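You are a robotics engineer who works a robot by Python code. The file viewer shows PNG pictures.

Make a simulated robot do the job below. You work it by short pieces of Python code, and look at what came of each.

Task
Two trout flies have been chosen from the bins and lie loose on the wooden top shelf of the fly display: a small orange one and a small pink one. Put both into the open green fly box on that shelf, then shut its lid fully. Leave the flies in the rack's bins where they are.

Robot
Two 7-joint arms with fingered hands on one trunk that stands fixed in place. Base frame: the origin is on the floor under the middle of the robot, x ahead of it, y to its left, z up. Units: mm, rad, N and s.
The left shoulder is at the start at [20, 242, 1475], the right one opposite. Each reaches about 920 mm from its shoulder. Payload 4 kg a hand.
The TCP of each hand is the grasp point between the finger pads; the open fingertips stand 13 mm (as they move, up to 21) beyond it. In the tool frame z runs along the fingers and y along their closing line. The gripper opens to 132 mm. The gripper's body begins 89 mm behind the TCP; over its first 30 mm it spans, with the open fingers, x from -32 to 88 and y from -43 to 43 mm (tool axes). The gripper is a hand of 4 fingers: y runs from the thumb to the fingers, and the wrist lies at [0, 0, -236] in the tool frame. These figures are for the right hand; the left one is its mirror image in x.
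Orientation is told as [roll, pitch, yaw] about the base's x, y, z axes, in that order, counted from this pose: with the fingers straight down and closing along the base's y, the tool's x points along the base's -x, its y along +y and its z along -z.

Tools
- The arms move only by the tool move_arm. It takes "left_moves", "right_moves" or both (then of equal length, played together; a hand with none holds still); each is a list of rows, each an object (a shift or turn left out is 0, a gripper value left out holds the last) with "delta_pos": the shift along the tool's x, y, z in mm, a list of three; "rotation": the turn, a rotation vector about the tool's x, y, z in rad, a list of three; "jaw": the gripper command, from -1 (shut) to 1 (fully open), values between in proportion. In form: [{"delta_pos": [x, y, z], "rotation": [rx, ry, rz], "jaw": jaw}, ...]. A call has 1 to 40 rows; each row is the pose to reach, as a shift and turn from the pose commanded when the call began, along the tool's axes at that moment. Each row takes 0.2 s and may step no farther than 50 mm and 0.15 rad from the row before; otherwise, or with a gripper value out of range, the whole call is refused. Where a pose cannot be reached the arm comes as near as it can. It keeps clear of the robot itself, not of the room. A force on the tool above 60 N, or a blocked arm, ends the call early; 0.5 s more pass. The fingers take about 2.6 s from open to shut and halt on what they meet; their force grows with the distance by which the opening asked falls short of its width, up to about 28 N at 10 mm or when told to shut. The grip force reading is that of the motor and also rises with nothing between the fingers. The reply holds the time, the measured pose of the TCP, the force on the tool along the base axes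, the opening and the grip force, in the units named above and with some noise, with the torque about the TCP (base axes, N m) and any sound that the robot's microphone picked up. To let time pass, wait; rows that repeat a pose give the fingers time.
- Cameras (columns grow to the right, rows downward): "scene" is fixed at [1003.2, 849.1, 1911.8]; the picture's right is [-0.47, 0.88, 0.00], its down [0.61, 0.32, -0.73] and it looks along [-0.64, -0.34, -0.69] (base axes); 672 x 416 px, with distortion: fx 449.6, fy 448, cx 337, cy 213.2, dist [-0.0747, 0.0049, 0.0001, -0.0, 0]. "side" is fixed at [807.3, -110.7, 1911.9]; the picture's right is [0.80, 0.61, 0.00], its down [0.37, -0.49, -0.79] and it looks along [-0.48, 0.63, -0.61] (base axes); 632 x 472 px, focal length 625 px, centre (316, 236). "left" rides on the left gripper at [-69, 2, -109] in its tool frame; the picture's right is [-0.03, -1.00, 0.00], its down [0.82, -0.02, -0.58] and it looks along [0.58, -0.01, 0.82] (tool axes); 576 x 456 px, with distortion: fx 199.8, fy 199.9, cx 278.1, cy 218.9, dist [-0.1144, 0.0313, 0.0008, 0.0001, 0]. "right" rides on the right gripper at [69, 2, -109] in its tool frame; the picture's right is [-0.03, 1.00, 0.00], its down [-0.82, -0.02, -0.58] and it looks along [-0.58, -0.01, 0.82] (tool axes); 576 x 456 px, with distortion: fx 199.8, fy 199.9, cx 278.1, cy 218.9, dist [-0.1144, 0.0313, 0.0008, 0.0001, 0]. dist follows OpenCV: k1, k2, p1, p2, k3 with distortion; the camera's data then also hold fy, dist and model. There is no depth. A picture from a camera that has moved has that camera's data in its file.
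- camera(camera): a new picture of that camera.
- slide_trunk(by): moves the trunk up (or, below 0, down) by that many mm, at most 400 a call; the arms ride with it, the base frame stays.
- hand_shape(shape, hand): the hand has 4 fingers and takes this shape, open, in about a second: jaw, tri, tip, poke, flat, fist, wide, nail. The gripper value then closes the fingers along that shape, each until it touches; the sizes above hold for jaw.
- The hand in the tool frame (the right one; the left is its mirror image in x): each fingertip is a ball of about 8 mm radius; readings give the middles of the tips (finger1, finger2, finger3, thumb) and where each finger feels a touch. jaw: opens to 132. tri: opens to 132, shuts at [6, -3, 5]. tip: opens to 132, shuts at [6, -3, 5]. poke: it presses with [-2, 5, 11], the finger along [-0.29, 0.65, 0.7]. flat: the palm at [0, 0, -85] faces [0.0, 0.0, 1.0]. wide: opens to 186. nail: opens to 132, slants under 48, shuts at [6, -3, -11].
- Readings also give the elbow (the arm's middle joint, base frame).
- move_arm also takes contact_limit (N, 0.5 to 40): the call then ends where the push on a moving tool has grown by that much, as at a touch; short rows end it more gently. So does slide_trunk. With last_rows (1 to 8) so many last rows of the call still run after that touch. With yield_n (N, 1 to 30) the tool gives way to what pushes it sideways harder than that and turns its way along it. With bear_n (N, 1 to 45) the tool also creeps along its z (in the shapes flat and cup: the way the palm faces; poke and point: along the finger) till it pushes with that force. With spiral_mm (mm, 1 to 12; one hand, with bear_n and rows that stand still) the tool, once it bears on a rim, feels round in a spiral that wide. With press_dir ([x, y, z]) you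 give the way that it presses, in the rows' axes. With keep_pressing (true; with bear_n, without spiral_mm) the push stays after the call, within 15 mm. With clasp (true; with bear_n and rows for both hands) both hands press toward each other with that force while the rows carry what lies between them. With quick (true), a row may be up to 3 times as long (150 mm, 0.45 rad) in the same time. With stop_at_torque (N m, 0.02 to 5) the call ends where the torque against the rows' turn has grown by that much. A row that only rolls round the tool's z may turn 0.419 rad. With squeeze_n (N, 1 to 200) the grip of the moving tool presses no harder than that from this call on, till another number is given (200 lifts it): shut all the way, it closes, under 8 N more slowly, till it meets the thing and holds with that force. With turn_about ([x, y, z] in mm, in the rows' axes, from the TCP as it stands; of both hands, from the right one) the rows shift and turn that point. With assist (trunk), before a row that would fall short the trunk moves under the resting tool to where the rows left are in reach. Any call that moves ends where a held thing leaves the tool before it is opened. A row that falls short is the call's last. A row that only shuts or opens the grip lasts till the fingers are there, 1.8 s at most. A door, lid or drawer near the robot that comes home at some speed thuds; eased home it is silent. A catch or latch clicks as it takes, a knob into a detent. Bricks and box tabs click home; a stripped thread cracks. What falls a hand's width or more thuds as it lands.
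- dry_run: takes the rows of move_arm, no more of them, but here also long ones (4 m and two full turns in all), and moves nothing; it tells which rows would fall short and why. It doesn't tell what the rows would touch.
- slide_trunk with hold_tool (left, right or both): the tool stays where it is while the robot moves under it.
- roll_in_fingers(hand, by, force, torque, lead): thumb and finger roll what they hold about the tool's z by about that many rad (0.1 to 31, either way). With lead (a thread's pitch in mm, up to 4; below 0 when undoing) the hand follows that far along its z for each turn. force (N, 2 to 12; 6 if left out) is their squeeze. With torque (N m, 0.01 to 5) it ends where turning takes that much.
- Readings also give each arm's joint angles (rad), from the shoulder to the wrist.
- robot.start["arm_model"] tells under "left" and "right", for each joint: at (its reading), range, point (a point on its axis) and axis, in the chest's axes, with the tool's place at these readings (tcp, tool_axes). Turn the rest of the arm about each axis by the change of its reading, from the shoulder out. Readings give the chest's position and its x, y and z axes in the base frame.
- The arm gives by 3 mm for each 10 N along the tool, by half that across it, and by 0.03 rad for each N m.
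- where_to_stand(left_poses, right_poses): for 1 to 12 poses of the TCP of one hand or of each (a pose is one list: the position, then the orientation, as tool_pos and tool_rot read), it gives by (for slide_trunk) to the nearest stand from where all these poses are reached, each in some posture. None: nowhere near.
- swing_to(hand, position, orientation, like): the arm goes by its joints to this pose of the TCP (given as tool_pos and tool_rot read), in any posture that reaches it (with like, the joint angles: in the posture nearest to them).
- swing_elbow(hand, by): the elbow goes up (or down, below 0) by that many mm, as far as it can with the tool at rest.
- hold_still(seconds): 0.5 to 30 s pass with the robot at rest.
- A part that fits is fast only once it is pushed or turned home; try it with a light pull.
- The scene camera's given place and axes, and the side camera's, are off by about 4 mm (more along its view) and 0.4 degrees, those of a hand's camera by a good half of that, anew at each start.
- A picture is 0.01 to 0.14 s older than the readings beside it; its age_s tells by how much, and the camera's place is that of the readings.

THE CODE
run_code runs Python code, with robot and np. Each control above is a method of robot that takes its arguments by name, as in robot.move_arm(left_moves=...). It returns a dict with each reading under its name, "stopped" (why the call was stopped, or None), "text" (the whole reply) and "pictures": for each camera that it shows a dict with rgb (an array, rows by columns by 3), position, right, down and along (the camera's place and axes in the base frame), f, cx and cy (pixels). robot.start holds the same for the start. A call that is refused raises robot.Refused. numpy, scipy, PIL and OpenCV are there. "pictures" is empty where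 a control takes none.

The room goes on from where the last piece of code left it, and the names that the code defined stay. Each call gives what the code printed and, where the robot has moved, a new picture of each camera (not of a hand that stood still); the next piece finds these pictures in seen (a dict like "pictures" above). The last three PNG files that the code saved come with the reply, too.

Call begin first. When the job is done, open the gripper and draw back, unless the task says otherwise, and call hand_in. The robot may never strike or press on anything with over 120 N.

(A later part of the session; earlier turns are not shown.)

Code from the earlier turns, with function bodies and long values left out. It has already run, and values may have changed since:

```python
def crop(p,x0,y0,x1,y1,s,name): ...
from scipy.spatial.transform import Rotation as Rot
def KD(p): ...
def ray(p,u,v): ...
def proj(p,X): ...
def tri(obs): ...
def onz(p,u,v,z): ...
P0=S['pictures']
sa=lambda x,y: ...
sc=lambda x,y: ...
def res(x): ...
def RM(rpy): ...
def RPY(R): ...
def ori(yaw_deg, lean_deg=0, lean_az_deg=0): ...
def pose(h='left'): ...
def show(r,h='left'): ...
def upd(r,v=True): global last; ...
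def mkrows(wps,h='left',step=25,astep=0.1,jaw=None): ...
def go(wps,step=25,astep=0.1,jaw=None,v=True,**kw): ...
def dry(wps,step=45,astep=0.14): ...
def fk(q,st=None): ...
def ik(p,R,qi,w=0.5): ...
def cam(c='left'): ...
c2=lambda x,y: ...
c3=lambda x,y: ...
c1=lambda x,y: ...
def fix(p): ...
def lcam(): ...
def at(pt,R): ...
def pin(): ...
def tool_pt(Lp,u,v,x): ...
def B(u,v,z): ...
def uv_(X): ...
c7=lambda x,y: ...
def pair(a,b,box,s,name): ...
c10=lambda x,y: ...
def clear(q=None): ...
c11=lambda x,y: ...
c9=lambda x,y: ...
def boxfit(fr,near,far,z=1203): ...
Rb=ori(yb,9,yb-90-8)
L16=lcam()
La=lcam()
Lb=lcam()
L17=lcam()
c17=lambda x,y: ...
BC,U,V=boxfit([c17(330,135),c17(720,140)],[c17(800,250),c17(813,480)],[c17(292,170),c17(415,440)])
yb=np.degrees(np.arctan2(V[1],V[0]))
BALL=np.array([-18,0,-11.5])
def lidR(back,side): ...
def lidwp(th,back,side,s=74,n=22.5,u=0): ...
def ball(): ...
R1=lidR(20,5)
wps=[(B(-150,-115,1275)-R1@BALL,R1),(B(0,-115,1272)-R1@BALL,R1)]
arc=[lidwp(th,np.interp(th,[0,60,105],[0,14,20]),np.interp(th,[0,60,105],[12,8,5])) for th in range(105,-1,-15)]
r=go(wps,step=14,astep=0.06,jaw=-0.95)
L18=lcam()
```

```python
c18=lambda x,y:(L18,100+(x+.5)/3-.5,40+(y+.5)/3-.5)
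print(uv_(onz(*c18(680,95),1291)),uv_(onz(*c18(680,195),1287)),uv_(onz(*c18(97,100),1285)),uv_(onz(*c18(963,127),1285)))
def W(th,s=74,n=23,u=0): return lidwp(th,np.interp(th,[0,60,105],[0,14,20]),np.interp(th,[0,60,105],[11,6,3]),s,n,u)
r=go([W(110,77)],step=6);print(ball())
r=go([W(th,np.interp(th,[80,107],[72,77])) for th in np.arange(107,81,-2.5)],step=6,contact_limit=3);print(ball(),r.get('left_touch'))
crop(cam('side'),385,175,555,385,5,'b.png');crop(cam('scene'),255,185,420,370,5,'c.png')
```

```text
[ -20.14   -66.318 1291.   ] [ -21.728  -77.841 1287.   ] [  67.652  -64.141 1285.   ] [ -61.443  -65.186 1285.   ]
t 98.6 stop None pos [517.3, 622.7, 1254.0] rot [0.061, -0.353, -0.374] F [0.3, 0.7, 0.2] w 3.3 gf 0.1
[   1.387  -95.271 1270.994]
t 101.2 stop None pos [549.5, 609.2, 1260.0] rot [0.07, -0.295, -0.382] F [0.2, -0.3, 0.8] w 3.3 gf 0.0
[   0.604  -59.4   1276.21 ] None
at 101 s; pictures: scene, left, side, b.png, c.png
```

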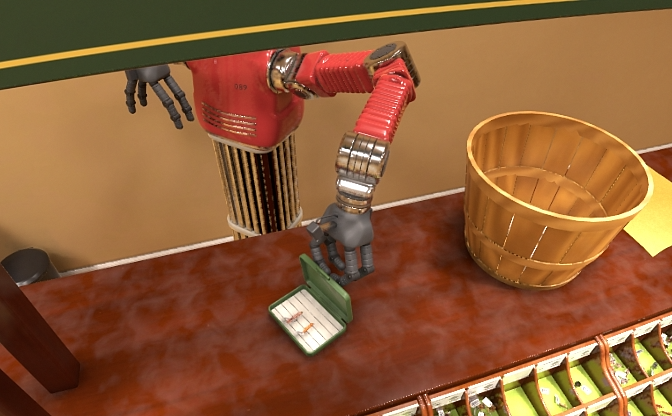

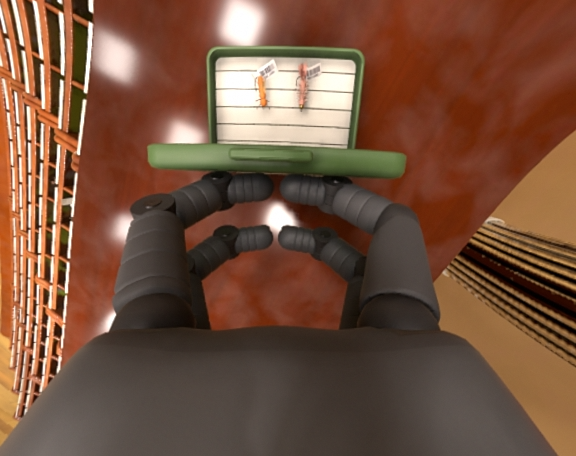

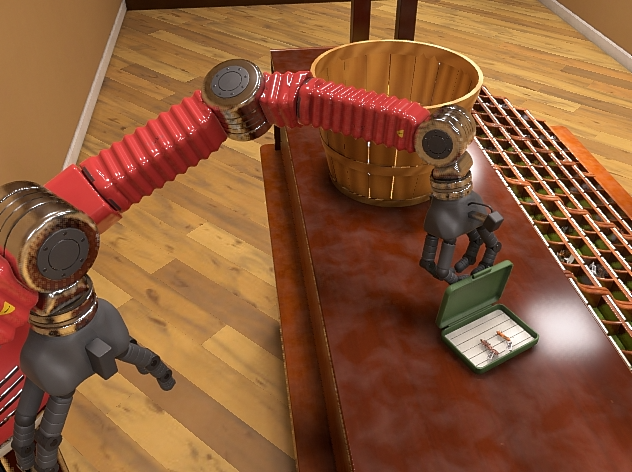

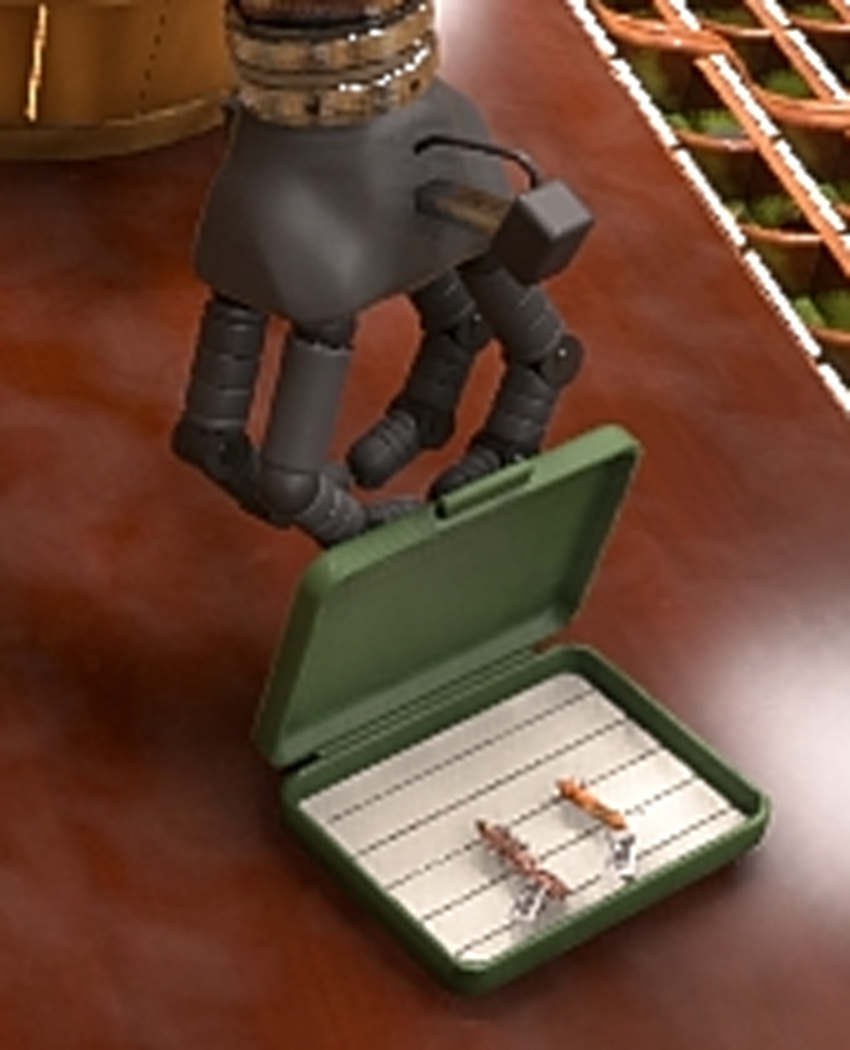

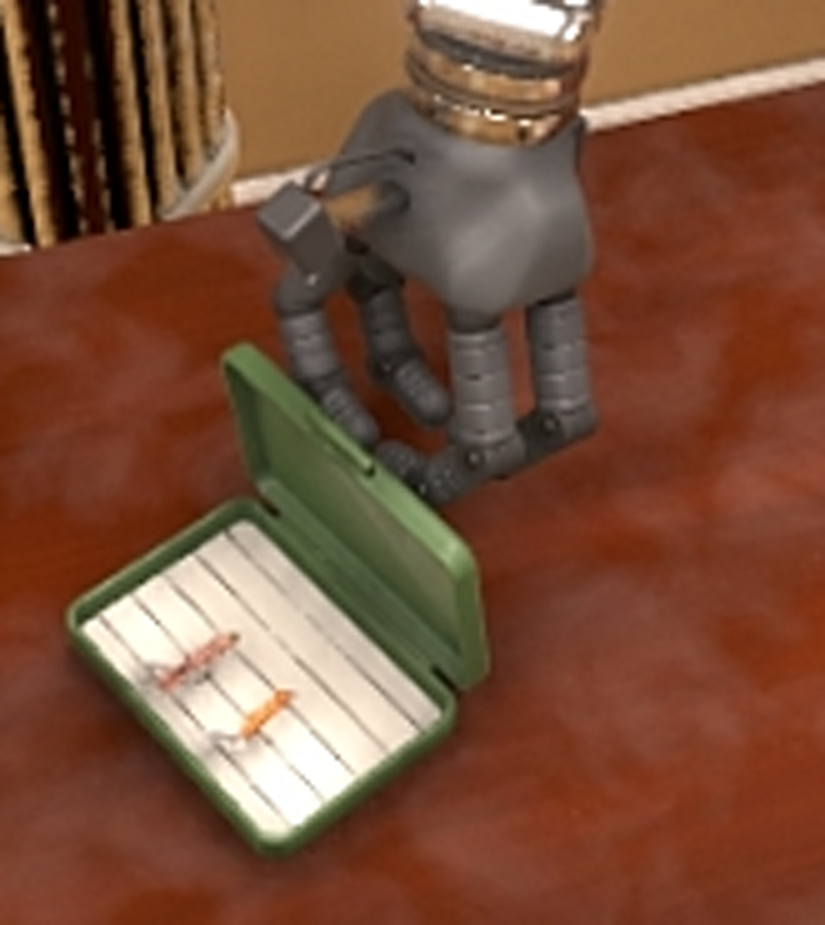

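```python
r=go([W(th,np.interp(th,[50,80],[70,72])) for th in np.arange(79,49,-3)],step=6,contact_limit=3);print(ball(),r.get('left_touch'))
s1=cam('scene')
r=go([W(th,70) for th in np.arange(49,18,-3)],step=6,contact_limit=3);print(ball(),r.get('left_touch'),r['left_joint angles'])
pair(s1,cam('scene'),(255,235,380,370),5,'c.png');crop(cam('side'),415,235,565,385,6,'b.png')
```

```text
t 103.7 stop None pos [584.7, 594.0, 1259.4] rot [0.121, -0.207, -0.382] F [-0.5, 0.2, 0.2] w 3.3 gf 0.0
[  -1.021  -19.691 1274.272] None
t 106.4 stop None pos [610.6, 585.5, 1236.6] rot [0.162, -0.082, -0.377] F [1.1, 0.9, 0.8] w 3.3 gf 0.2
[   0.323    9.262 1249.386] None [-0.935, 2.421, 0.489, 0.794, -0.901, 1.339, -2.143]
at 106 s; pictures: scene, left, side, c.png, b.png
```

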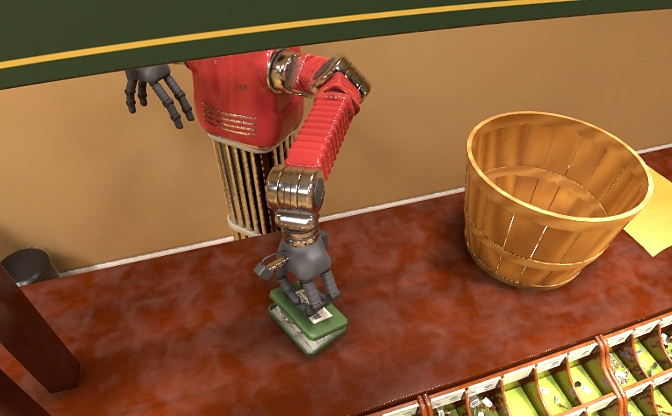

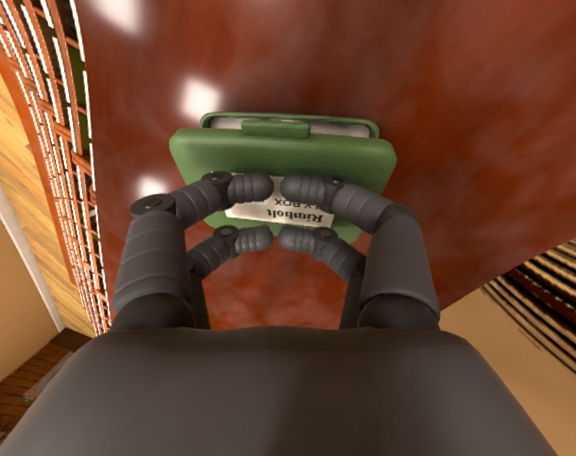

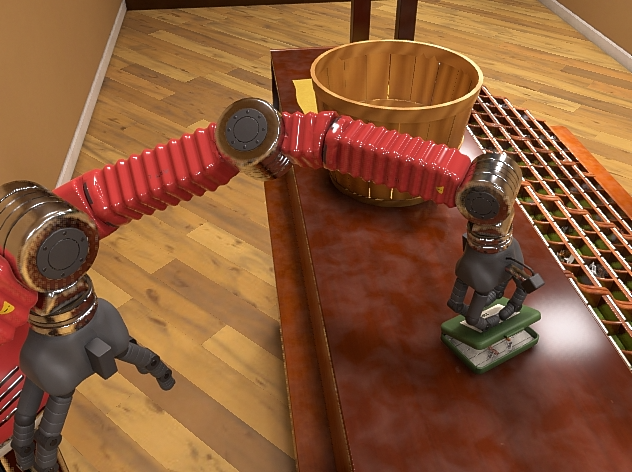

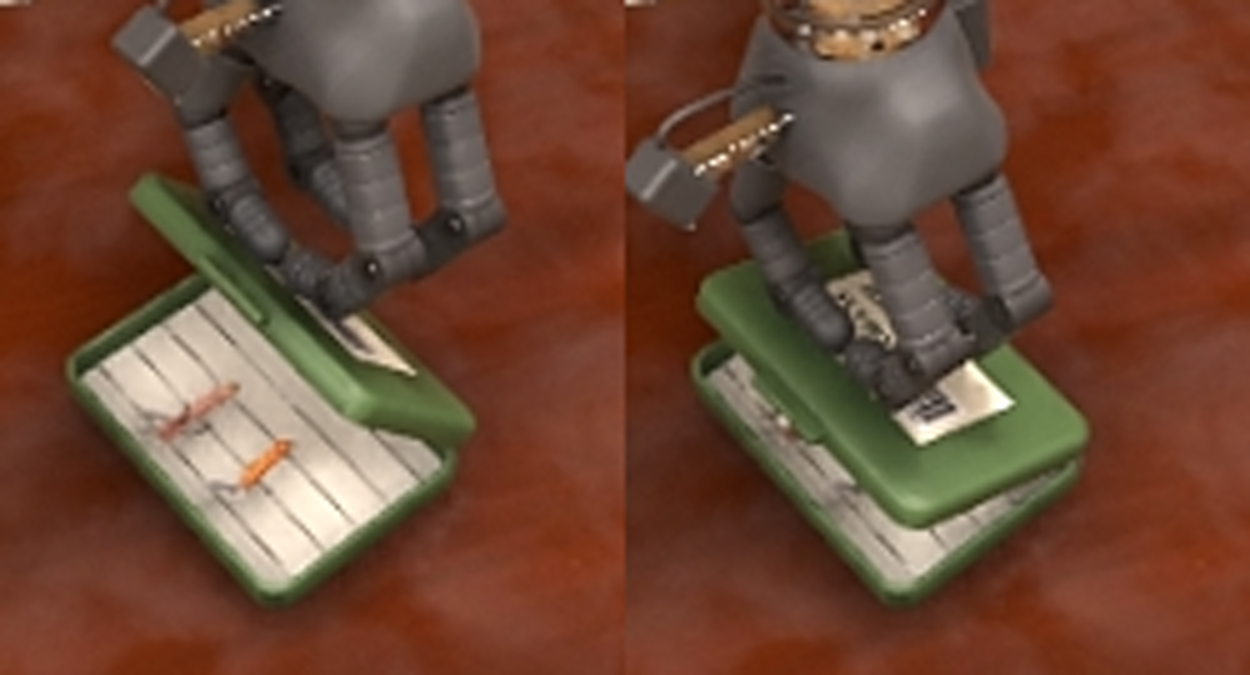

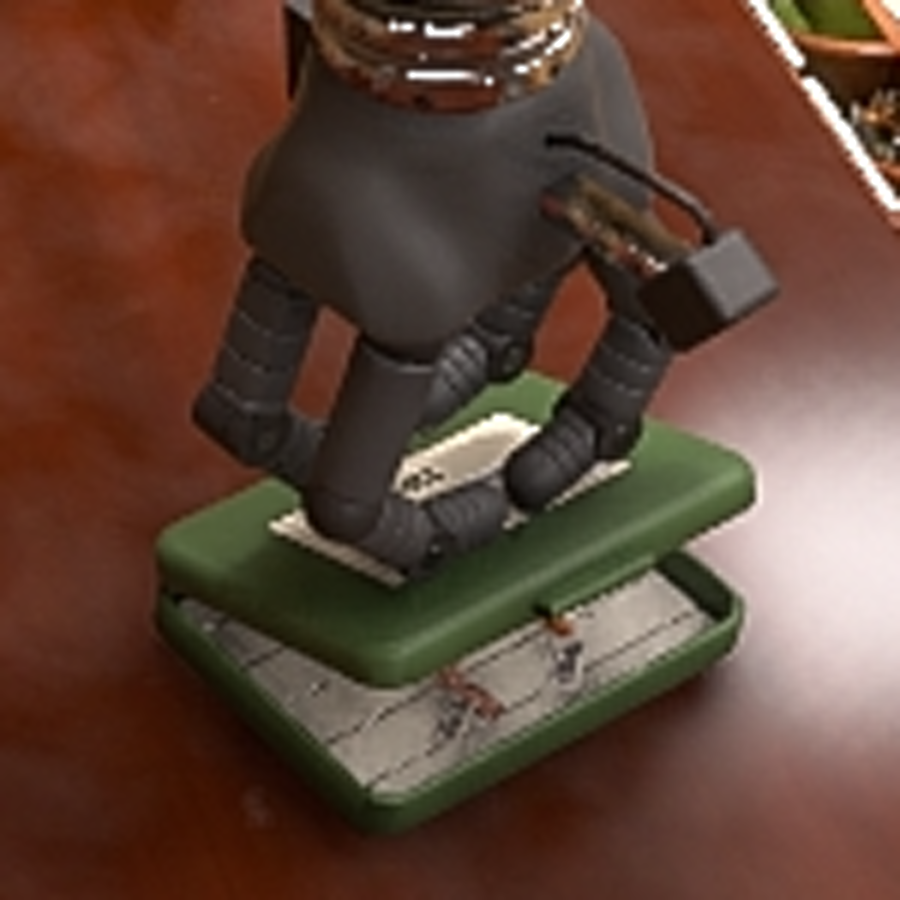

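```python
wps=[lidwp(21,2,10,s=72,n=27,u=3),lidwp(19,-1,10.5,s=77,n=26,u=5)]
dry(wps+[lidwp(10,-1,10.5,s=77,u=5),lidwp(-5,-1,10.5,s=77,u=5)])
r=go(wps,step=4,contact_limit=3);print(ball())
r=go([lidwp(th,-1,10.5,s=77,n=23,u=5) for th in np.arange(17,-6,-1.25)],step=4,contact_limit=4);print(ball(),r['text'])
crop(cam('scene'),255,255,380,370,7,'c.png');crop(cam('side'),415,265,565,385,7,'b.png')
```

```text
every row is in reach
left fingertips at the last pose, as now bent (base frame): [[652.0, 583.0, 1221.0], [619.0, 596.0, 1222.0], [612.0, 579.0, 1218.0], [645.0, 566.0, 1218.0]]
t 107.7 stop None pos [618.8, 587.1, 1243.8] rot [0.188, 0.018, -0.379] F [0.8, -0.3, -0.6] w 3.3 gf 0.0
[   4.527   17.469 1254.772]
t 112.1 stop stopped in row 19 (left hand): the force on the tool changed by as much as was asked; the commanded pose now lies on the row's line, as far along as the tool got pos [631.4, 581.6, 1213.7] rot [0.181, 0.021, -0.385] F [-0.3, 1.2, 3.5] w 3.5 gf 0.1
[   4.07    31.231 1224.632] t: 112.1
left_tool_pos: [631.4, 581.6, 1213.7]
left_tool_rot: [0.181, 0.021, -0.385]
left_contact_force: [-0.3, 1.2, 3.5]
left_ft_torque: [-0.06, -0.04, 0.01]
left_grip_width: 3.5
left_grip_force: 0.1
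left_shape: nail
left_fingertips: [[-17.9, 10.6, -10.9], [17.4, 10.0, -10.9], [18.2, -10.3, -10.3], [-18.0, -9.1, -11.8]]
left_touch: [-, -, [16.5, -12.4, -3.2], [-21.2, -10.6, -3.8]]
left_joint angles: [-1.145, 2.557, 0.513, 0.485, -0.852, 1.443, -2.246]
left_elbow: [313.7, 424.9, 1432.0]
right_tool_pos: [394.3, 66.1, 1373.1]
right_tool_rot: [-0.001, 0.0, 0.0]
right_contact_force: [0.3, -1.1, 0.4]
right_ft_torque: [0.01, -0.01, -0.01]
right_grip_width: 132.1
right_grip_force: 0.0
right_shape: jaw
right_fingertips: [[17.4, 73.6, 5.5], [-18.7, 74.2, 4.9], [-18.0, -73.3, 4.4], [18.1, -73.3, 5.0]]
right_joint angles: [1.916, 0.03, -1.164, 1.431, 1.873, -2.009, -0.033]
right_elbow: [353.3, -221.2, 1463.8]
left joints allow a turn about the tool's z of: [0.698, -5.236]
trunk travel left (down, up): [-562.0, 194.0]
chest position: [2.7, 0.1, 1333.9]
chest axes: [[0.9999, 0.0, -0.013], [0.0, 1.0, 0.0001], [0.013, -0.0001, 0.9999]]
heard: click
stopped in row 19 (left hand): the force on the tool changed by as much as was asked; the commanded pose now lies on the row's line, as far along as the tool got
at 112 s; pictures: scene, left, side, c.png, b.png
```

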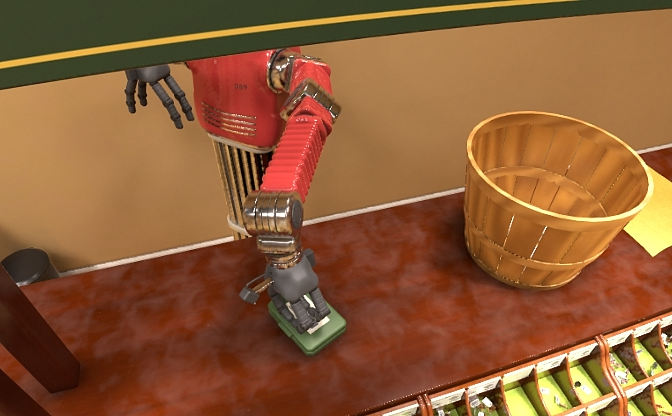

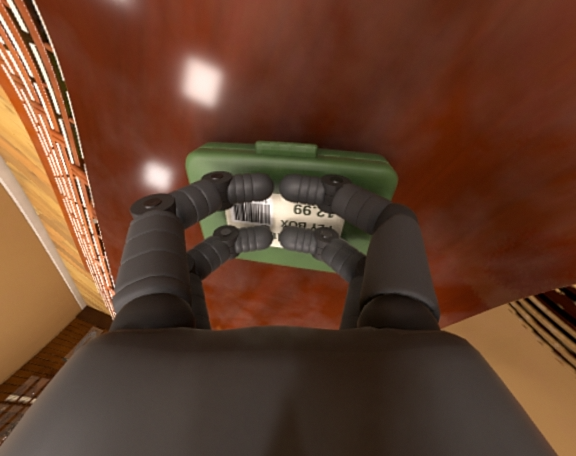

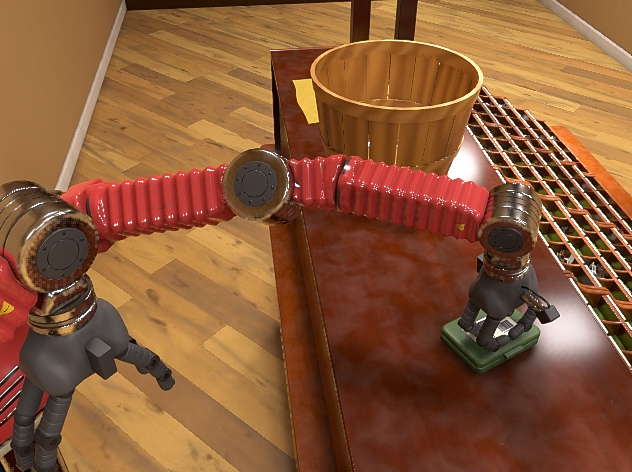

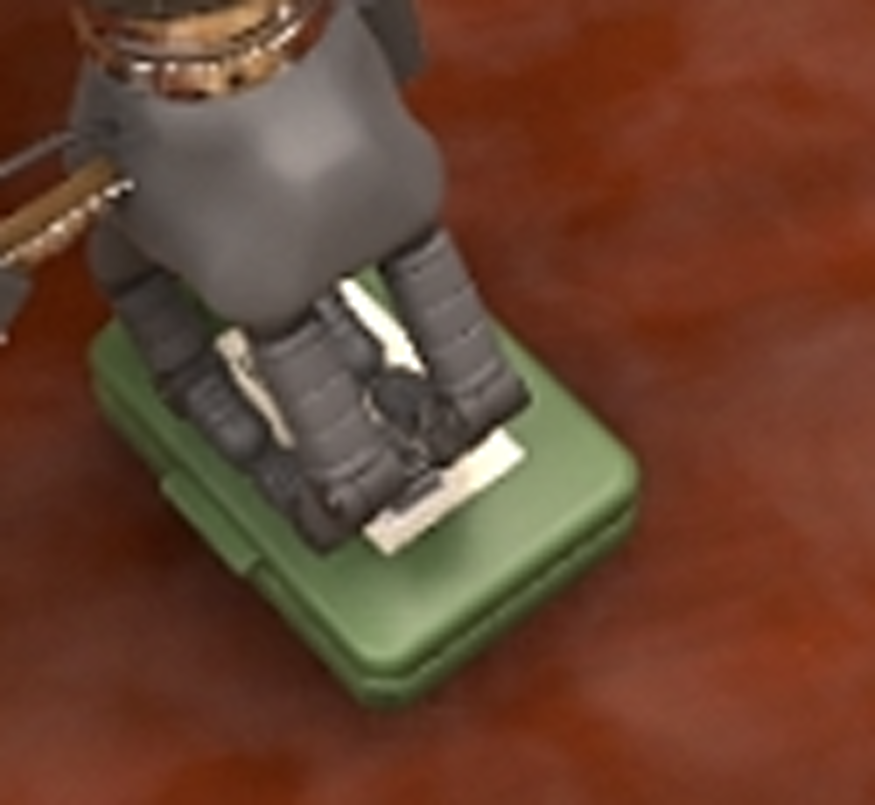

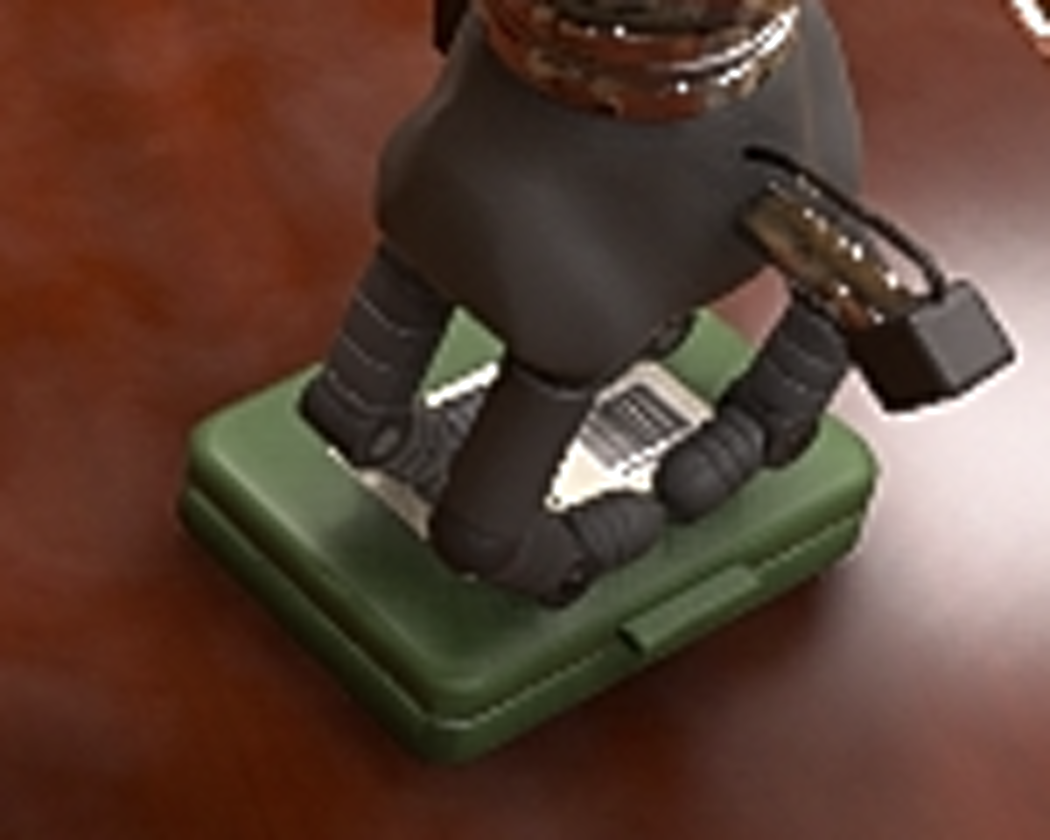

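```python
r=upd(robot.move_arm(left_moves=[{}]*5,bear_n=8,press_dir=(pose()[1].T@np.array([0,0,-1.])).tolist()));print(ball(),[l for l in r['text'].split('\n') if 'heard' in l or 'mean' in l])
sP=cam('side')
p,R=pose()
r=go([(p+[0,0,8]-1*U,None),(p+[0,0,35]-25*U-10*V,None)],step=6);print([l for l in r['text'].split('\n') if 'heard' in l])
Rl=ori(yb,8,yb-90)
r=go([(B(-160,0,1255),Rl)],step=15)
r=go([(B(-160,0,1222),Rl)],step=8)
L19=lcam();crop(L19,0,60,260,300,4,'a.png')
pair(sP,cam('side'),(425,295,555,385),5,'b.png');crop(cam('scene'),255,275,370,370,8,'c.png')
```

```text
t 113.3 stop None pos [629.7, 581.1, 1214.2] rot [0.183, 0.015, -0.381] F [0.6, 0.9, 8.1] w 3.6 gf 0.0
[   3.025   29.78  1225.237] ['left_mean force: [0.66, 1.07, 6.67]', 'right_mean force: [0.02, -0.03, 0.0]']
t 115.5 stop None pos [611.8, 563.0, 1245.1] rot [0.186, 0.02, -0.382] F [-0.6, 0.2, -0.3] w 4.0 gf 0.0
[]
t 118.0 stop None pos [555.6, 431.2, 1255.1] rot [0.139, -0.004, -0.384] F [0.6, 0.2, 0.7] w 4.0 gf 0.1
t 119.3 stop None pos [559.7, 433.1, 1222.0] rot [0.136, 0.0, -0.385] F [0.0, 0.2, 0.4] w 4.0 gf 0.1
at 119 s; pictures: scene, left, side, a.png, b.png, c.png
```

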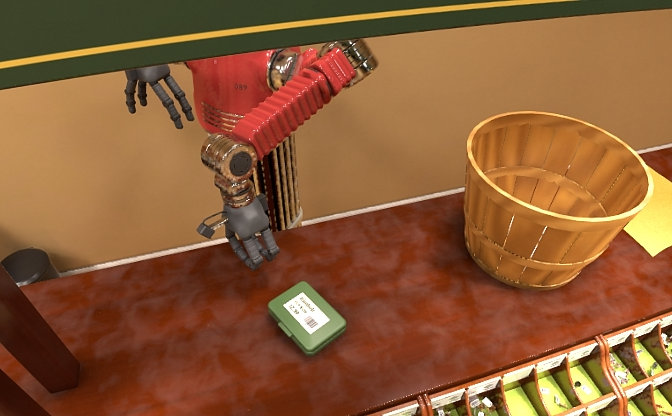

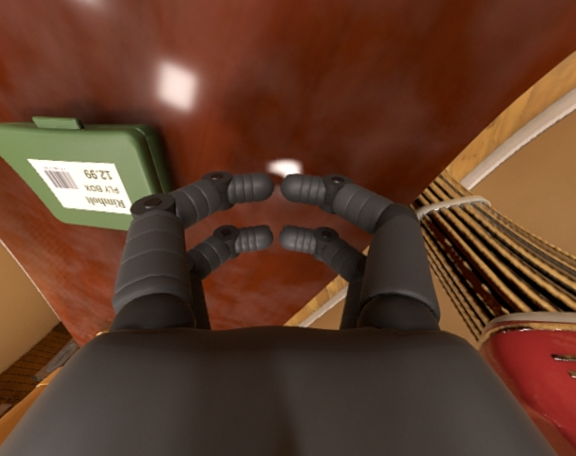

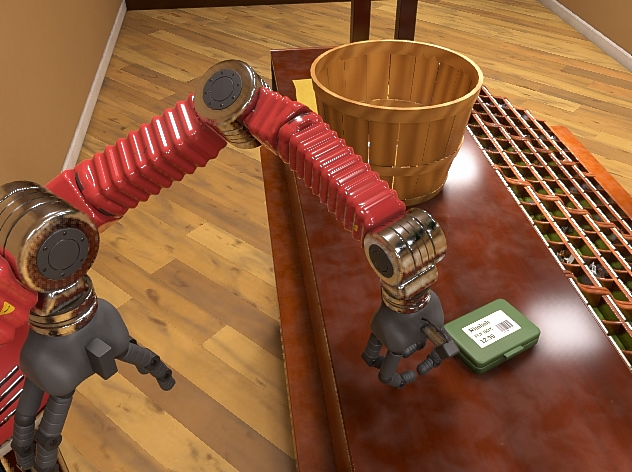

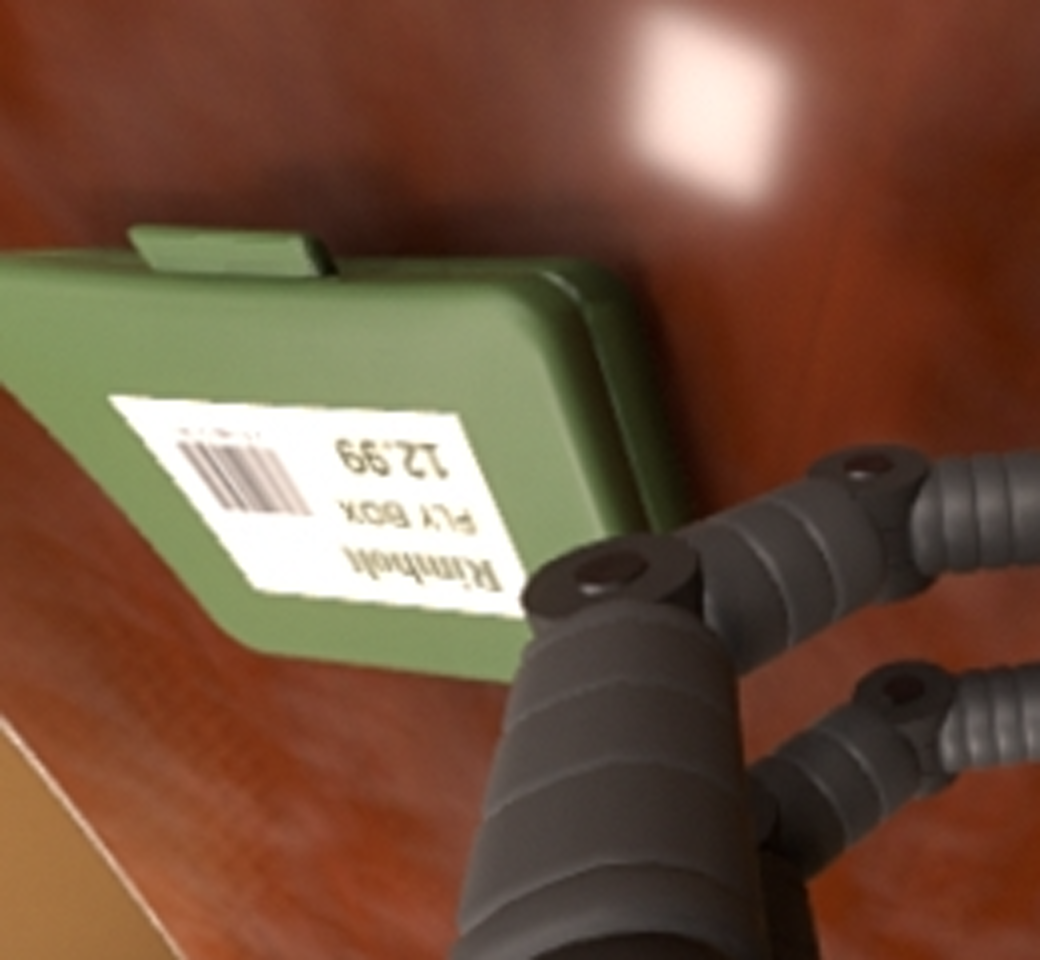

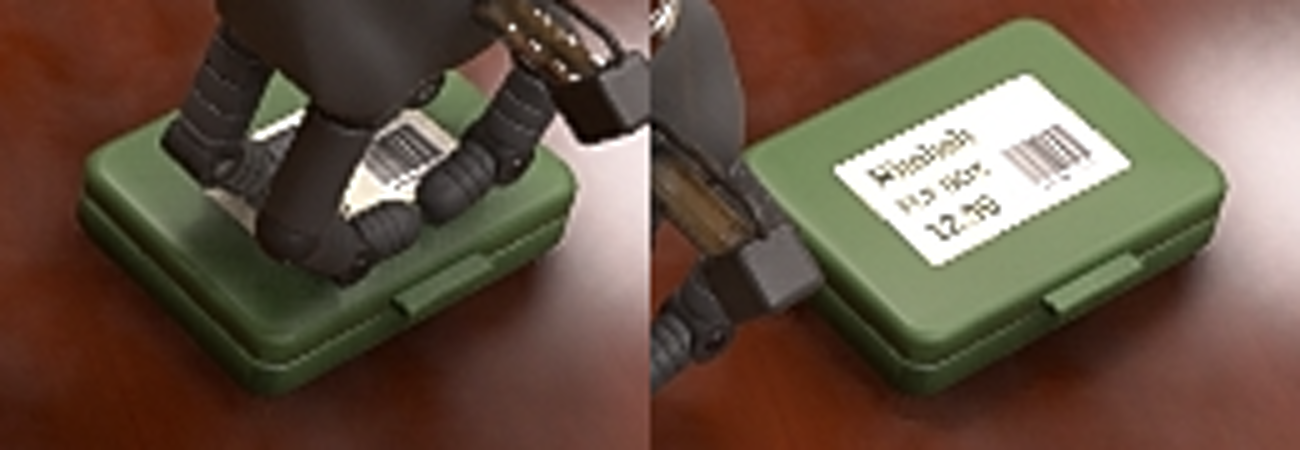

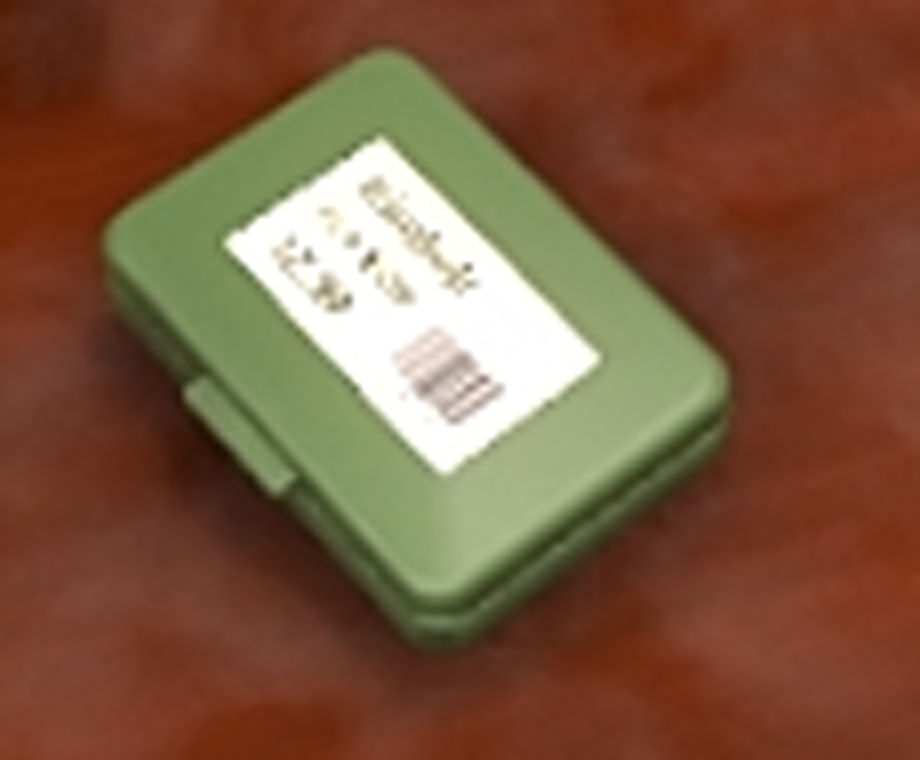

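```python
r=go([([530,410,1290],None),([400,340,1380],ori(0))],step=16)
r=upd(robot.hand_shape(shape='jaw',hand='left'))
r=upd(robot.move_arm(left_moves=[{'jaw':1}]*2,squeeze_n=200))
r=upd(robot.hold_still(seconds=2))
a,b=cam('scene'),cam('side')
pair(P0['scene'],a,(220,90,672,416),2,'a.png');pair(P0['side'],b,(290,20,632,440),2,'b.png')
```

```text
t 123.0 stop None pos [400.3, 339.5, 1380.5] rot [0.002, 0.001, 0.0] F [-1.0, 0.7, 0.3] w 4.0 gf 0.1
t 123.9 stop None pos [402.0, 339.1, 1381.3] rot [0.001, 0.001, 0.009] F [0.0, 0.6, -0.1] w 122.3 gf 0.1
t 124.5 stop None pos [402.1, 339.1, 1381.4] rot [0.001, 0.001, 0.009] F [-0.4, 0.0, 0.6] w 131.9 gf 0.1
t 126.5 stop None pos [402.1, 339.1, 1381.3] rot [0.001, 0.001, 0.009] F [0.0, -0.9, 0.0] w 131.9 gf 0.0
at 127 s; pictures: scene, left, side, a.png, b.png
```

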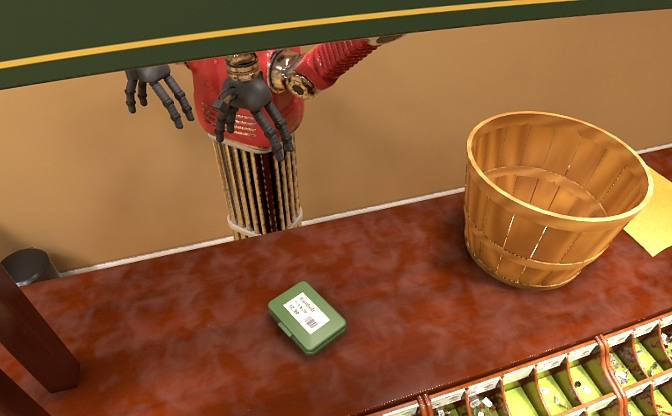

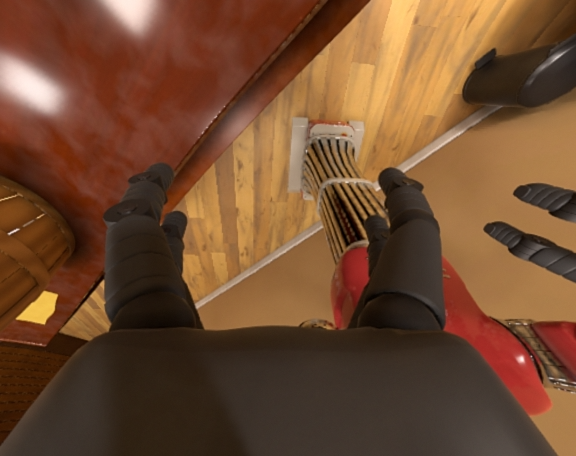

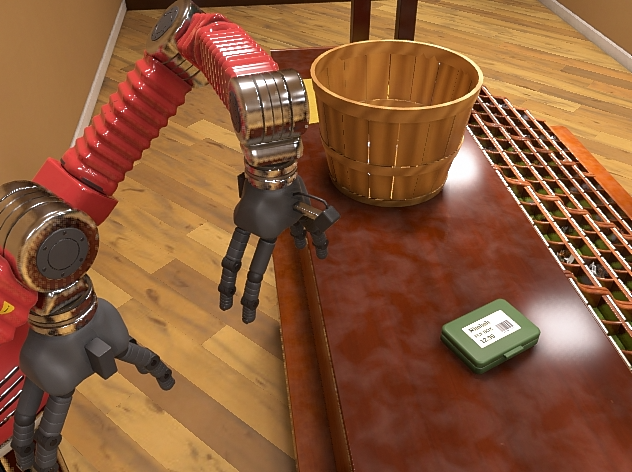

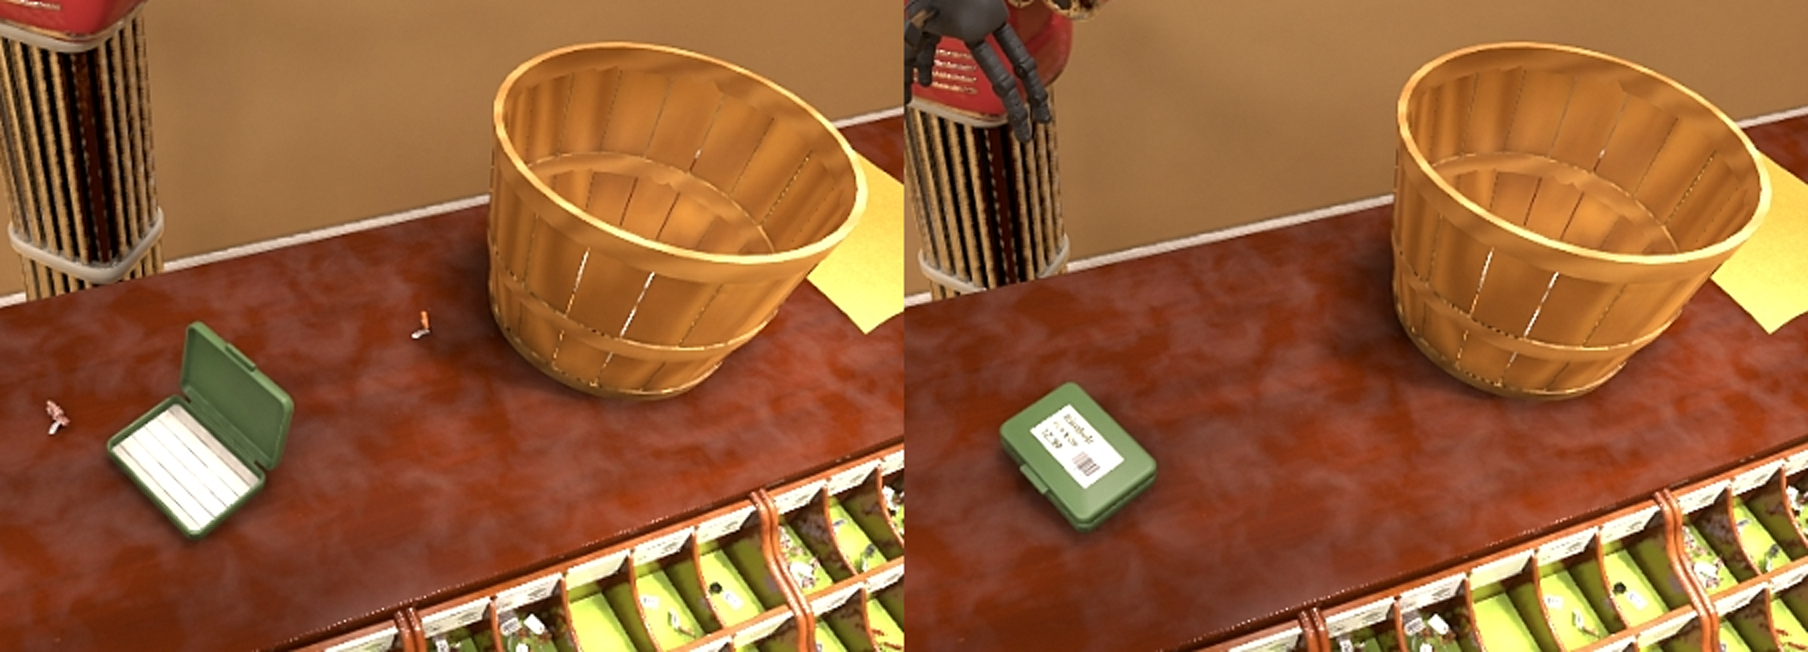

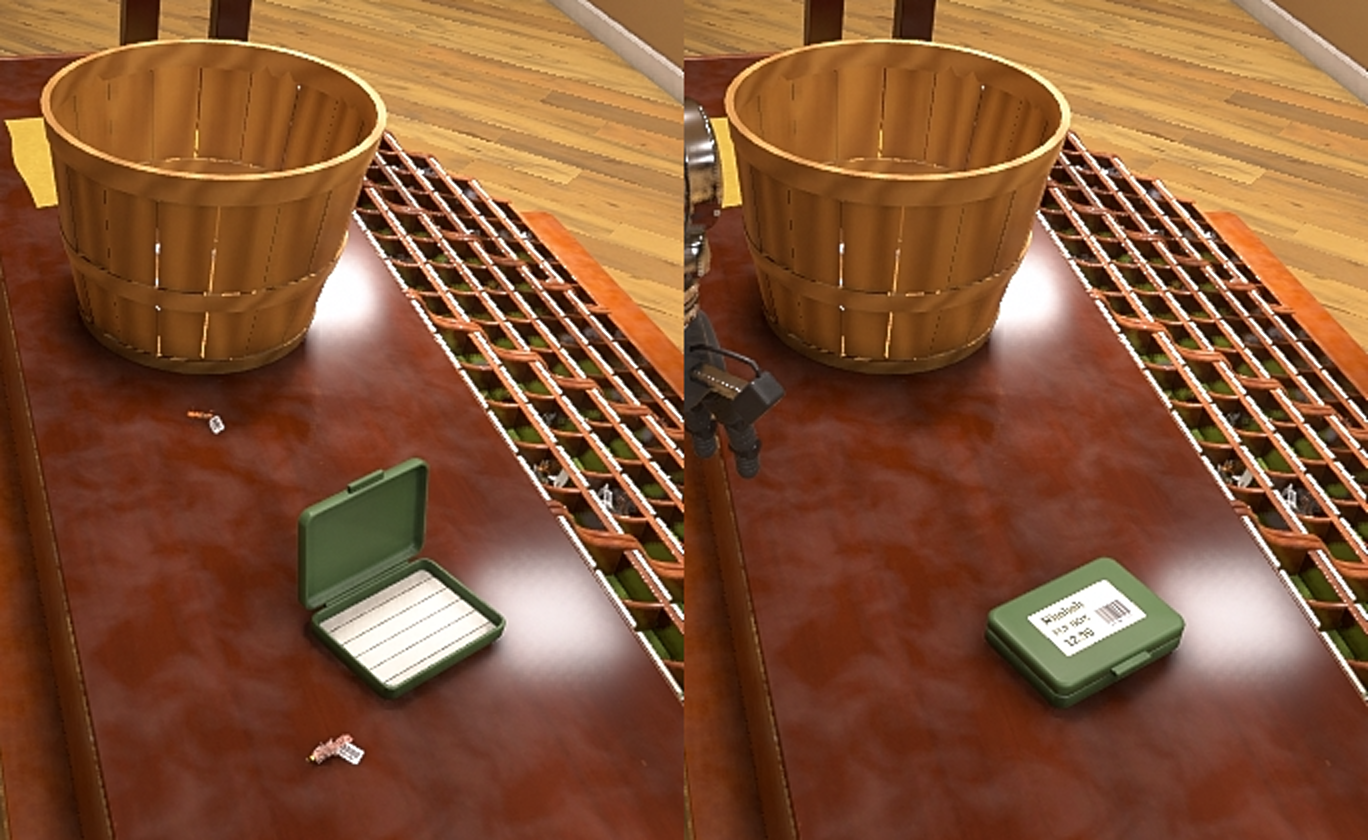

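Request:
hand_in()

```text
Handed in.
```

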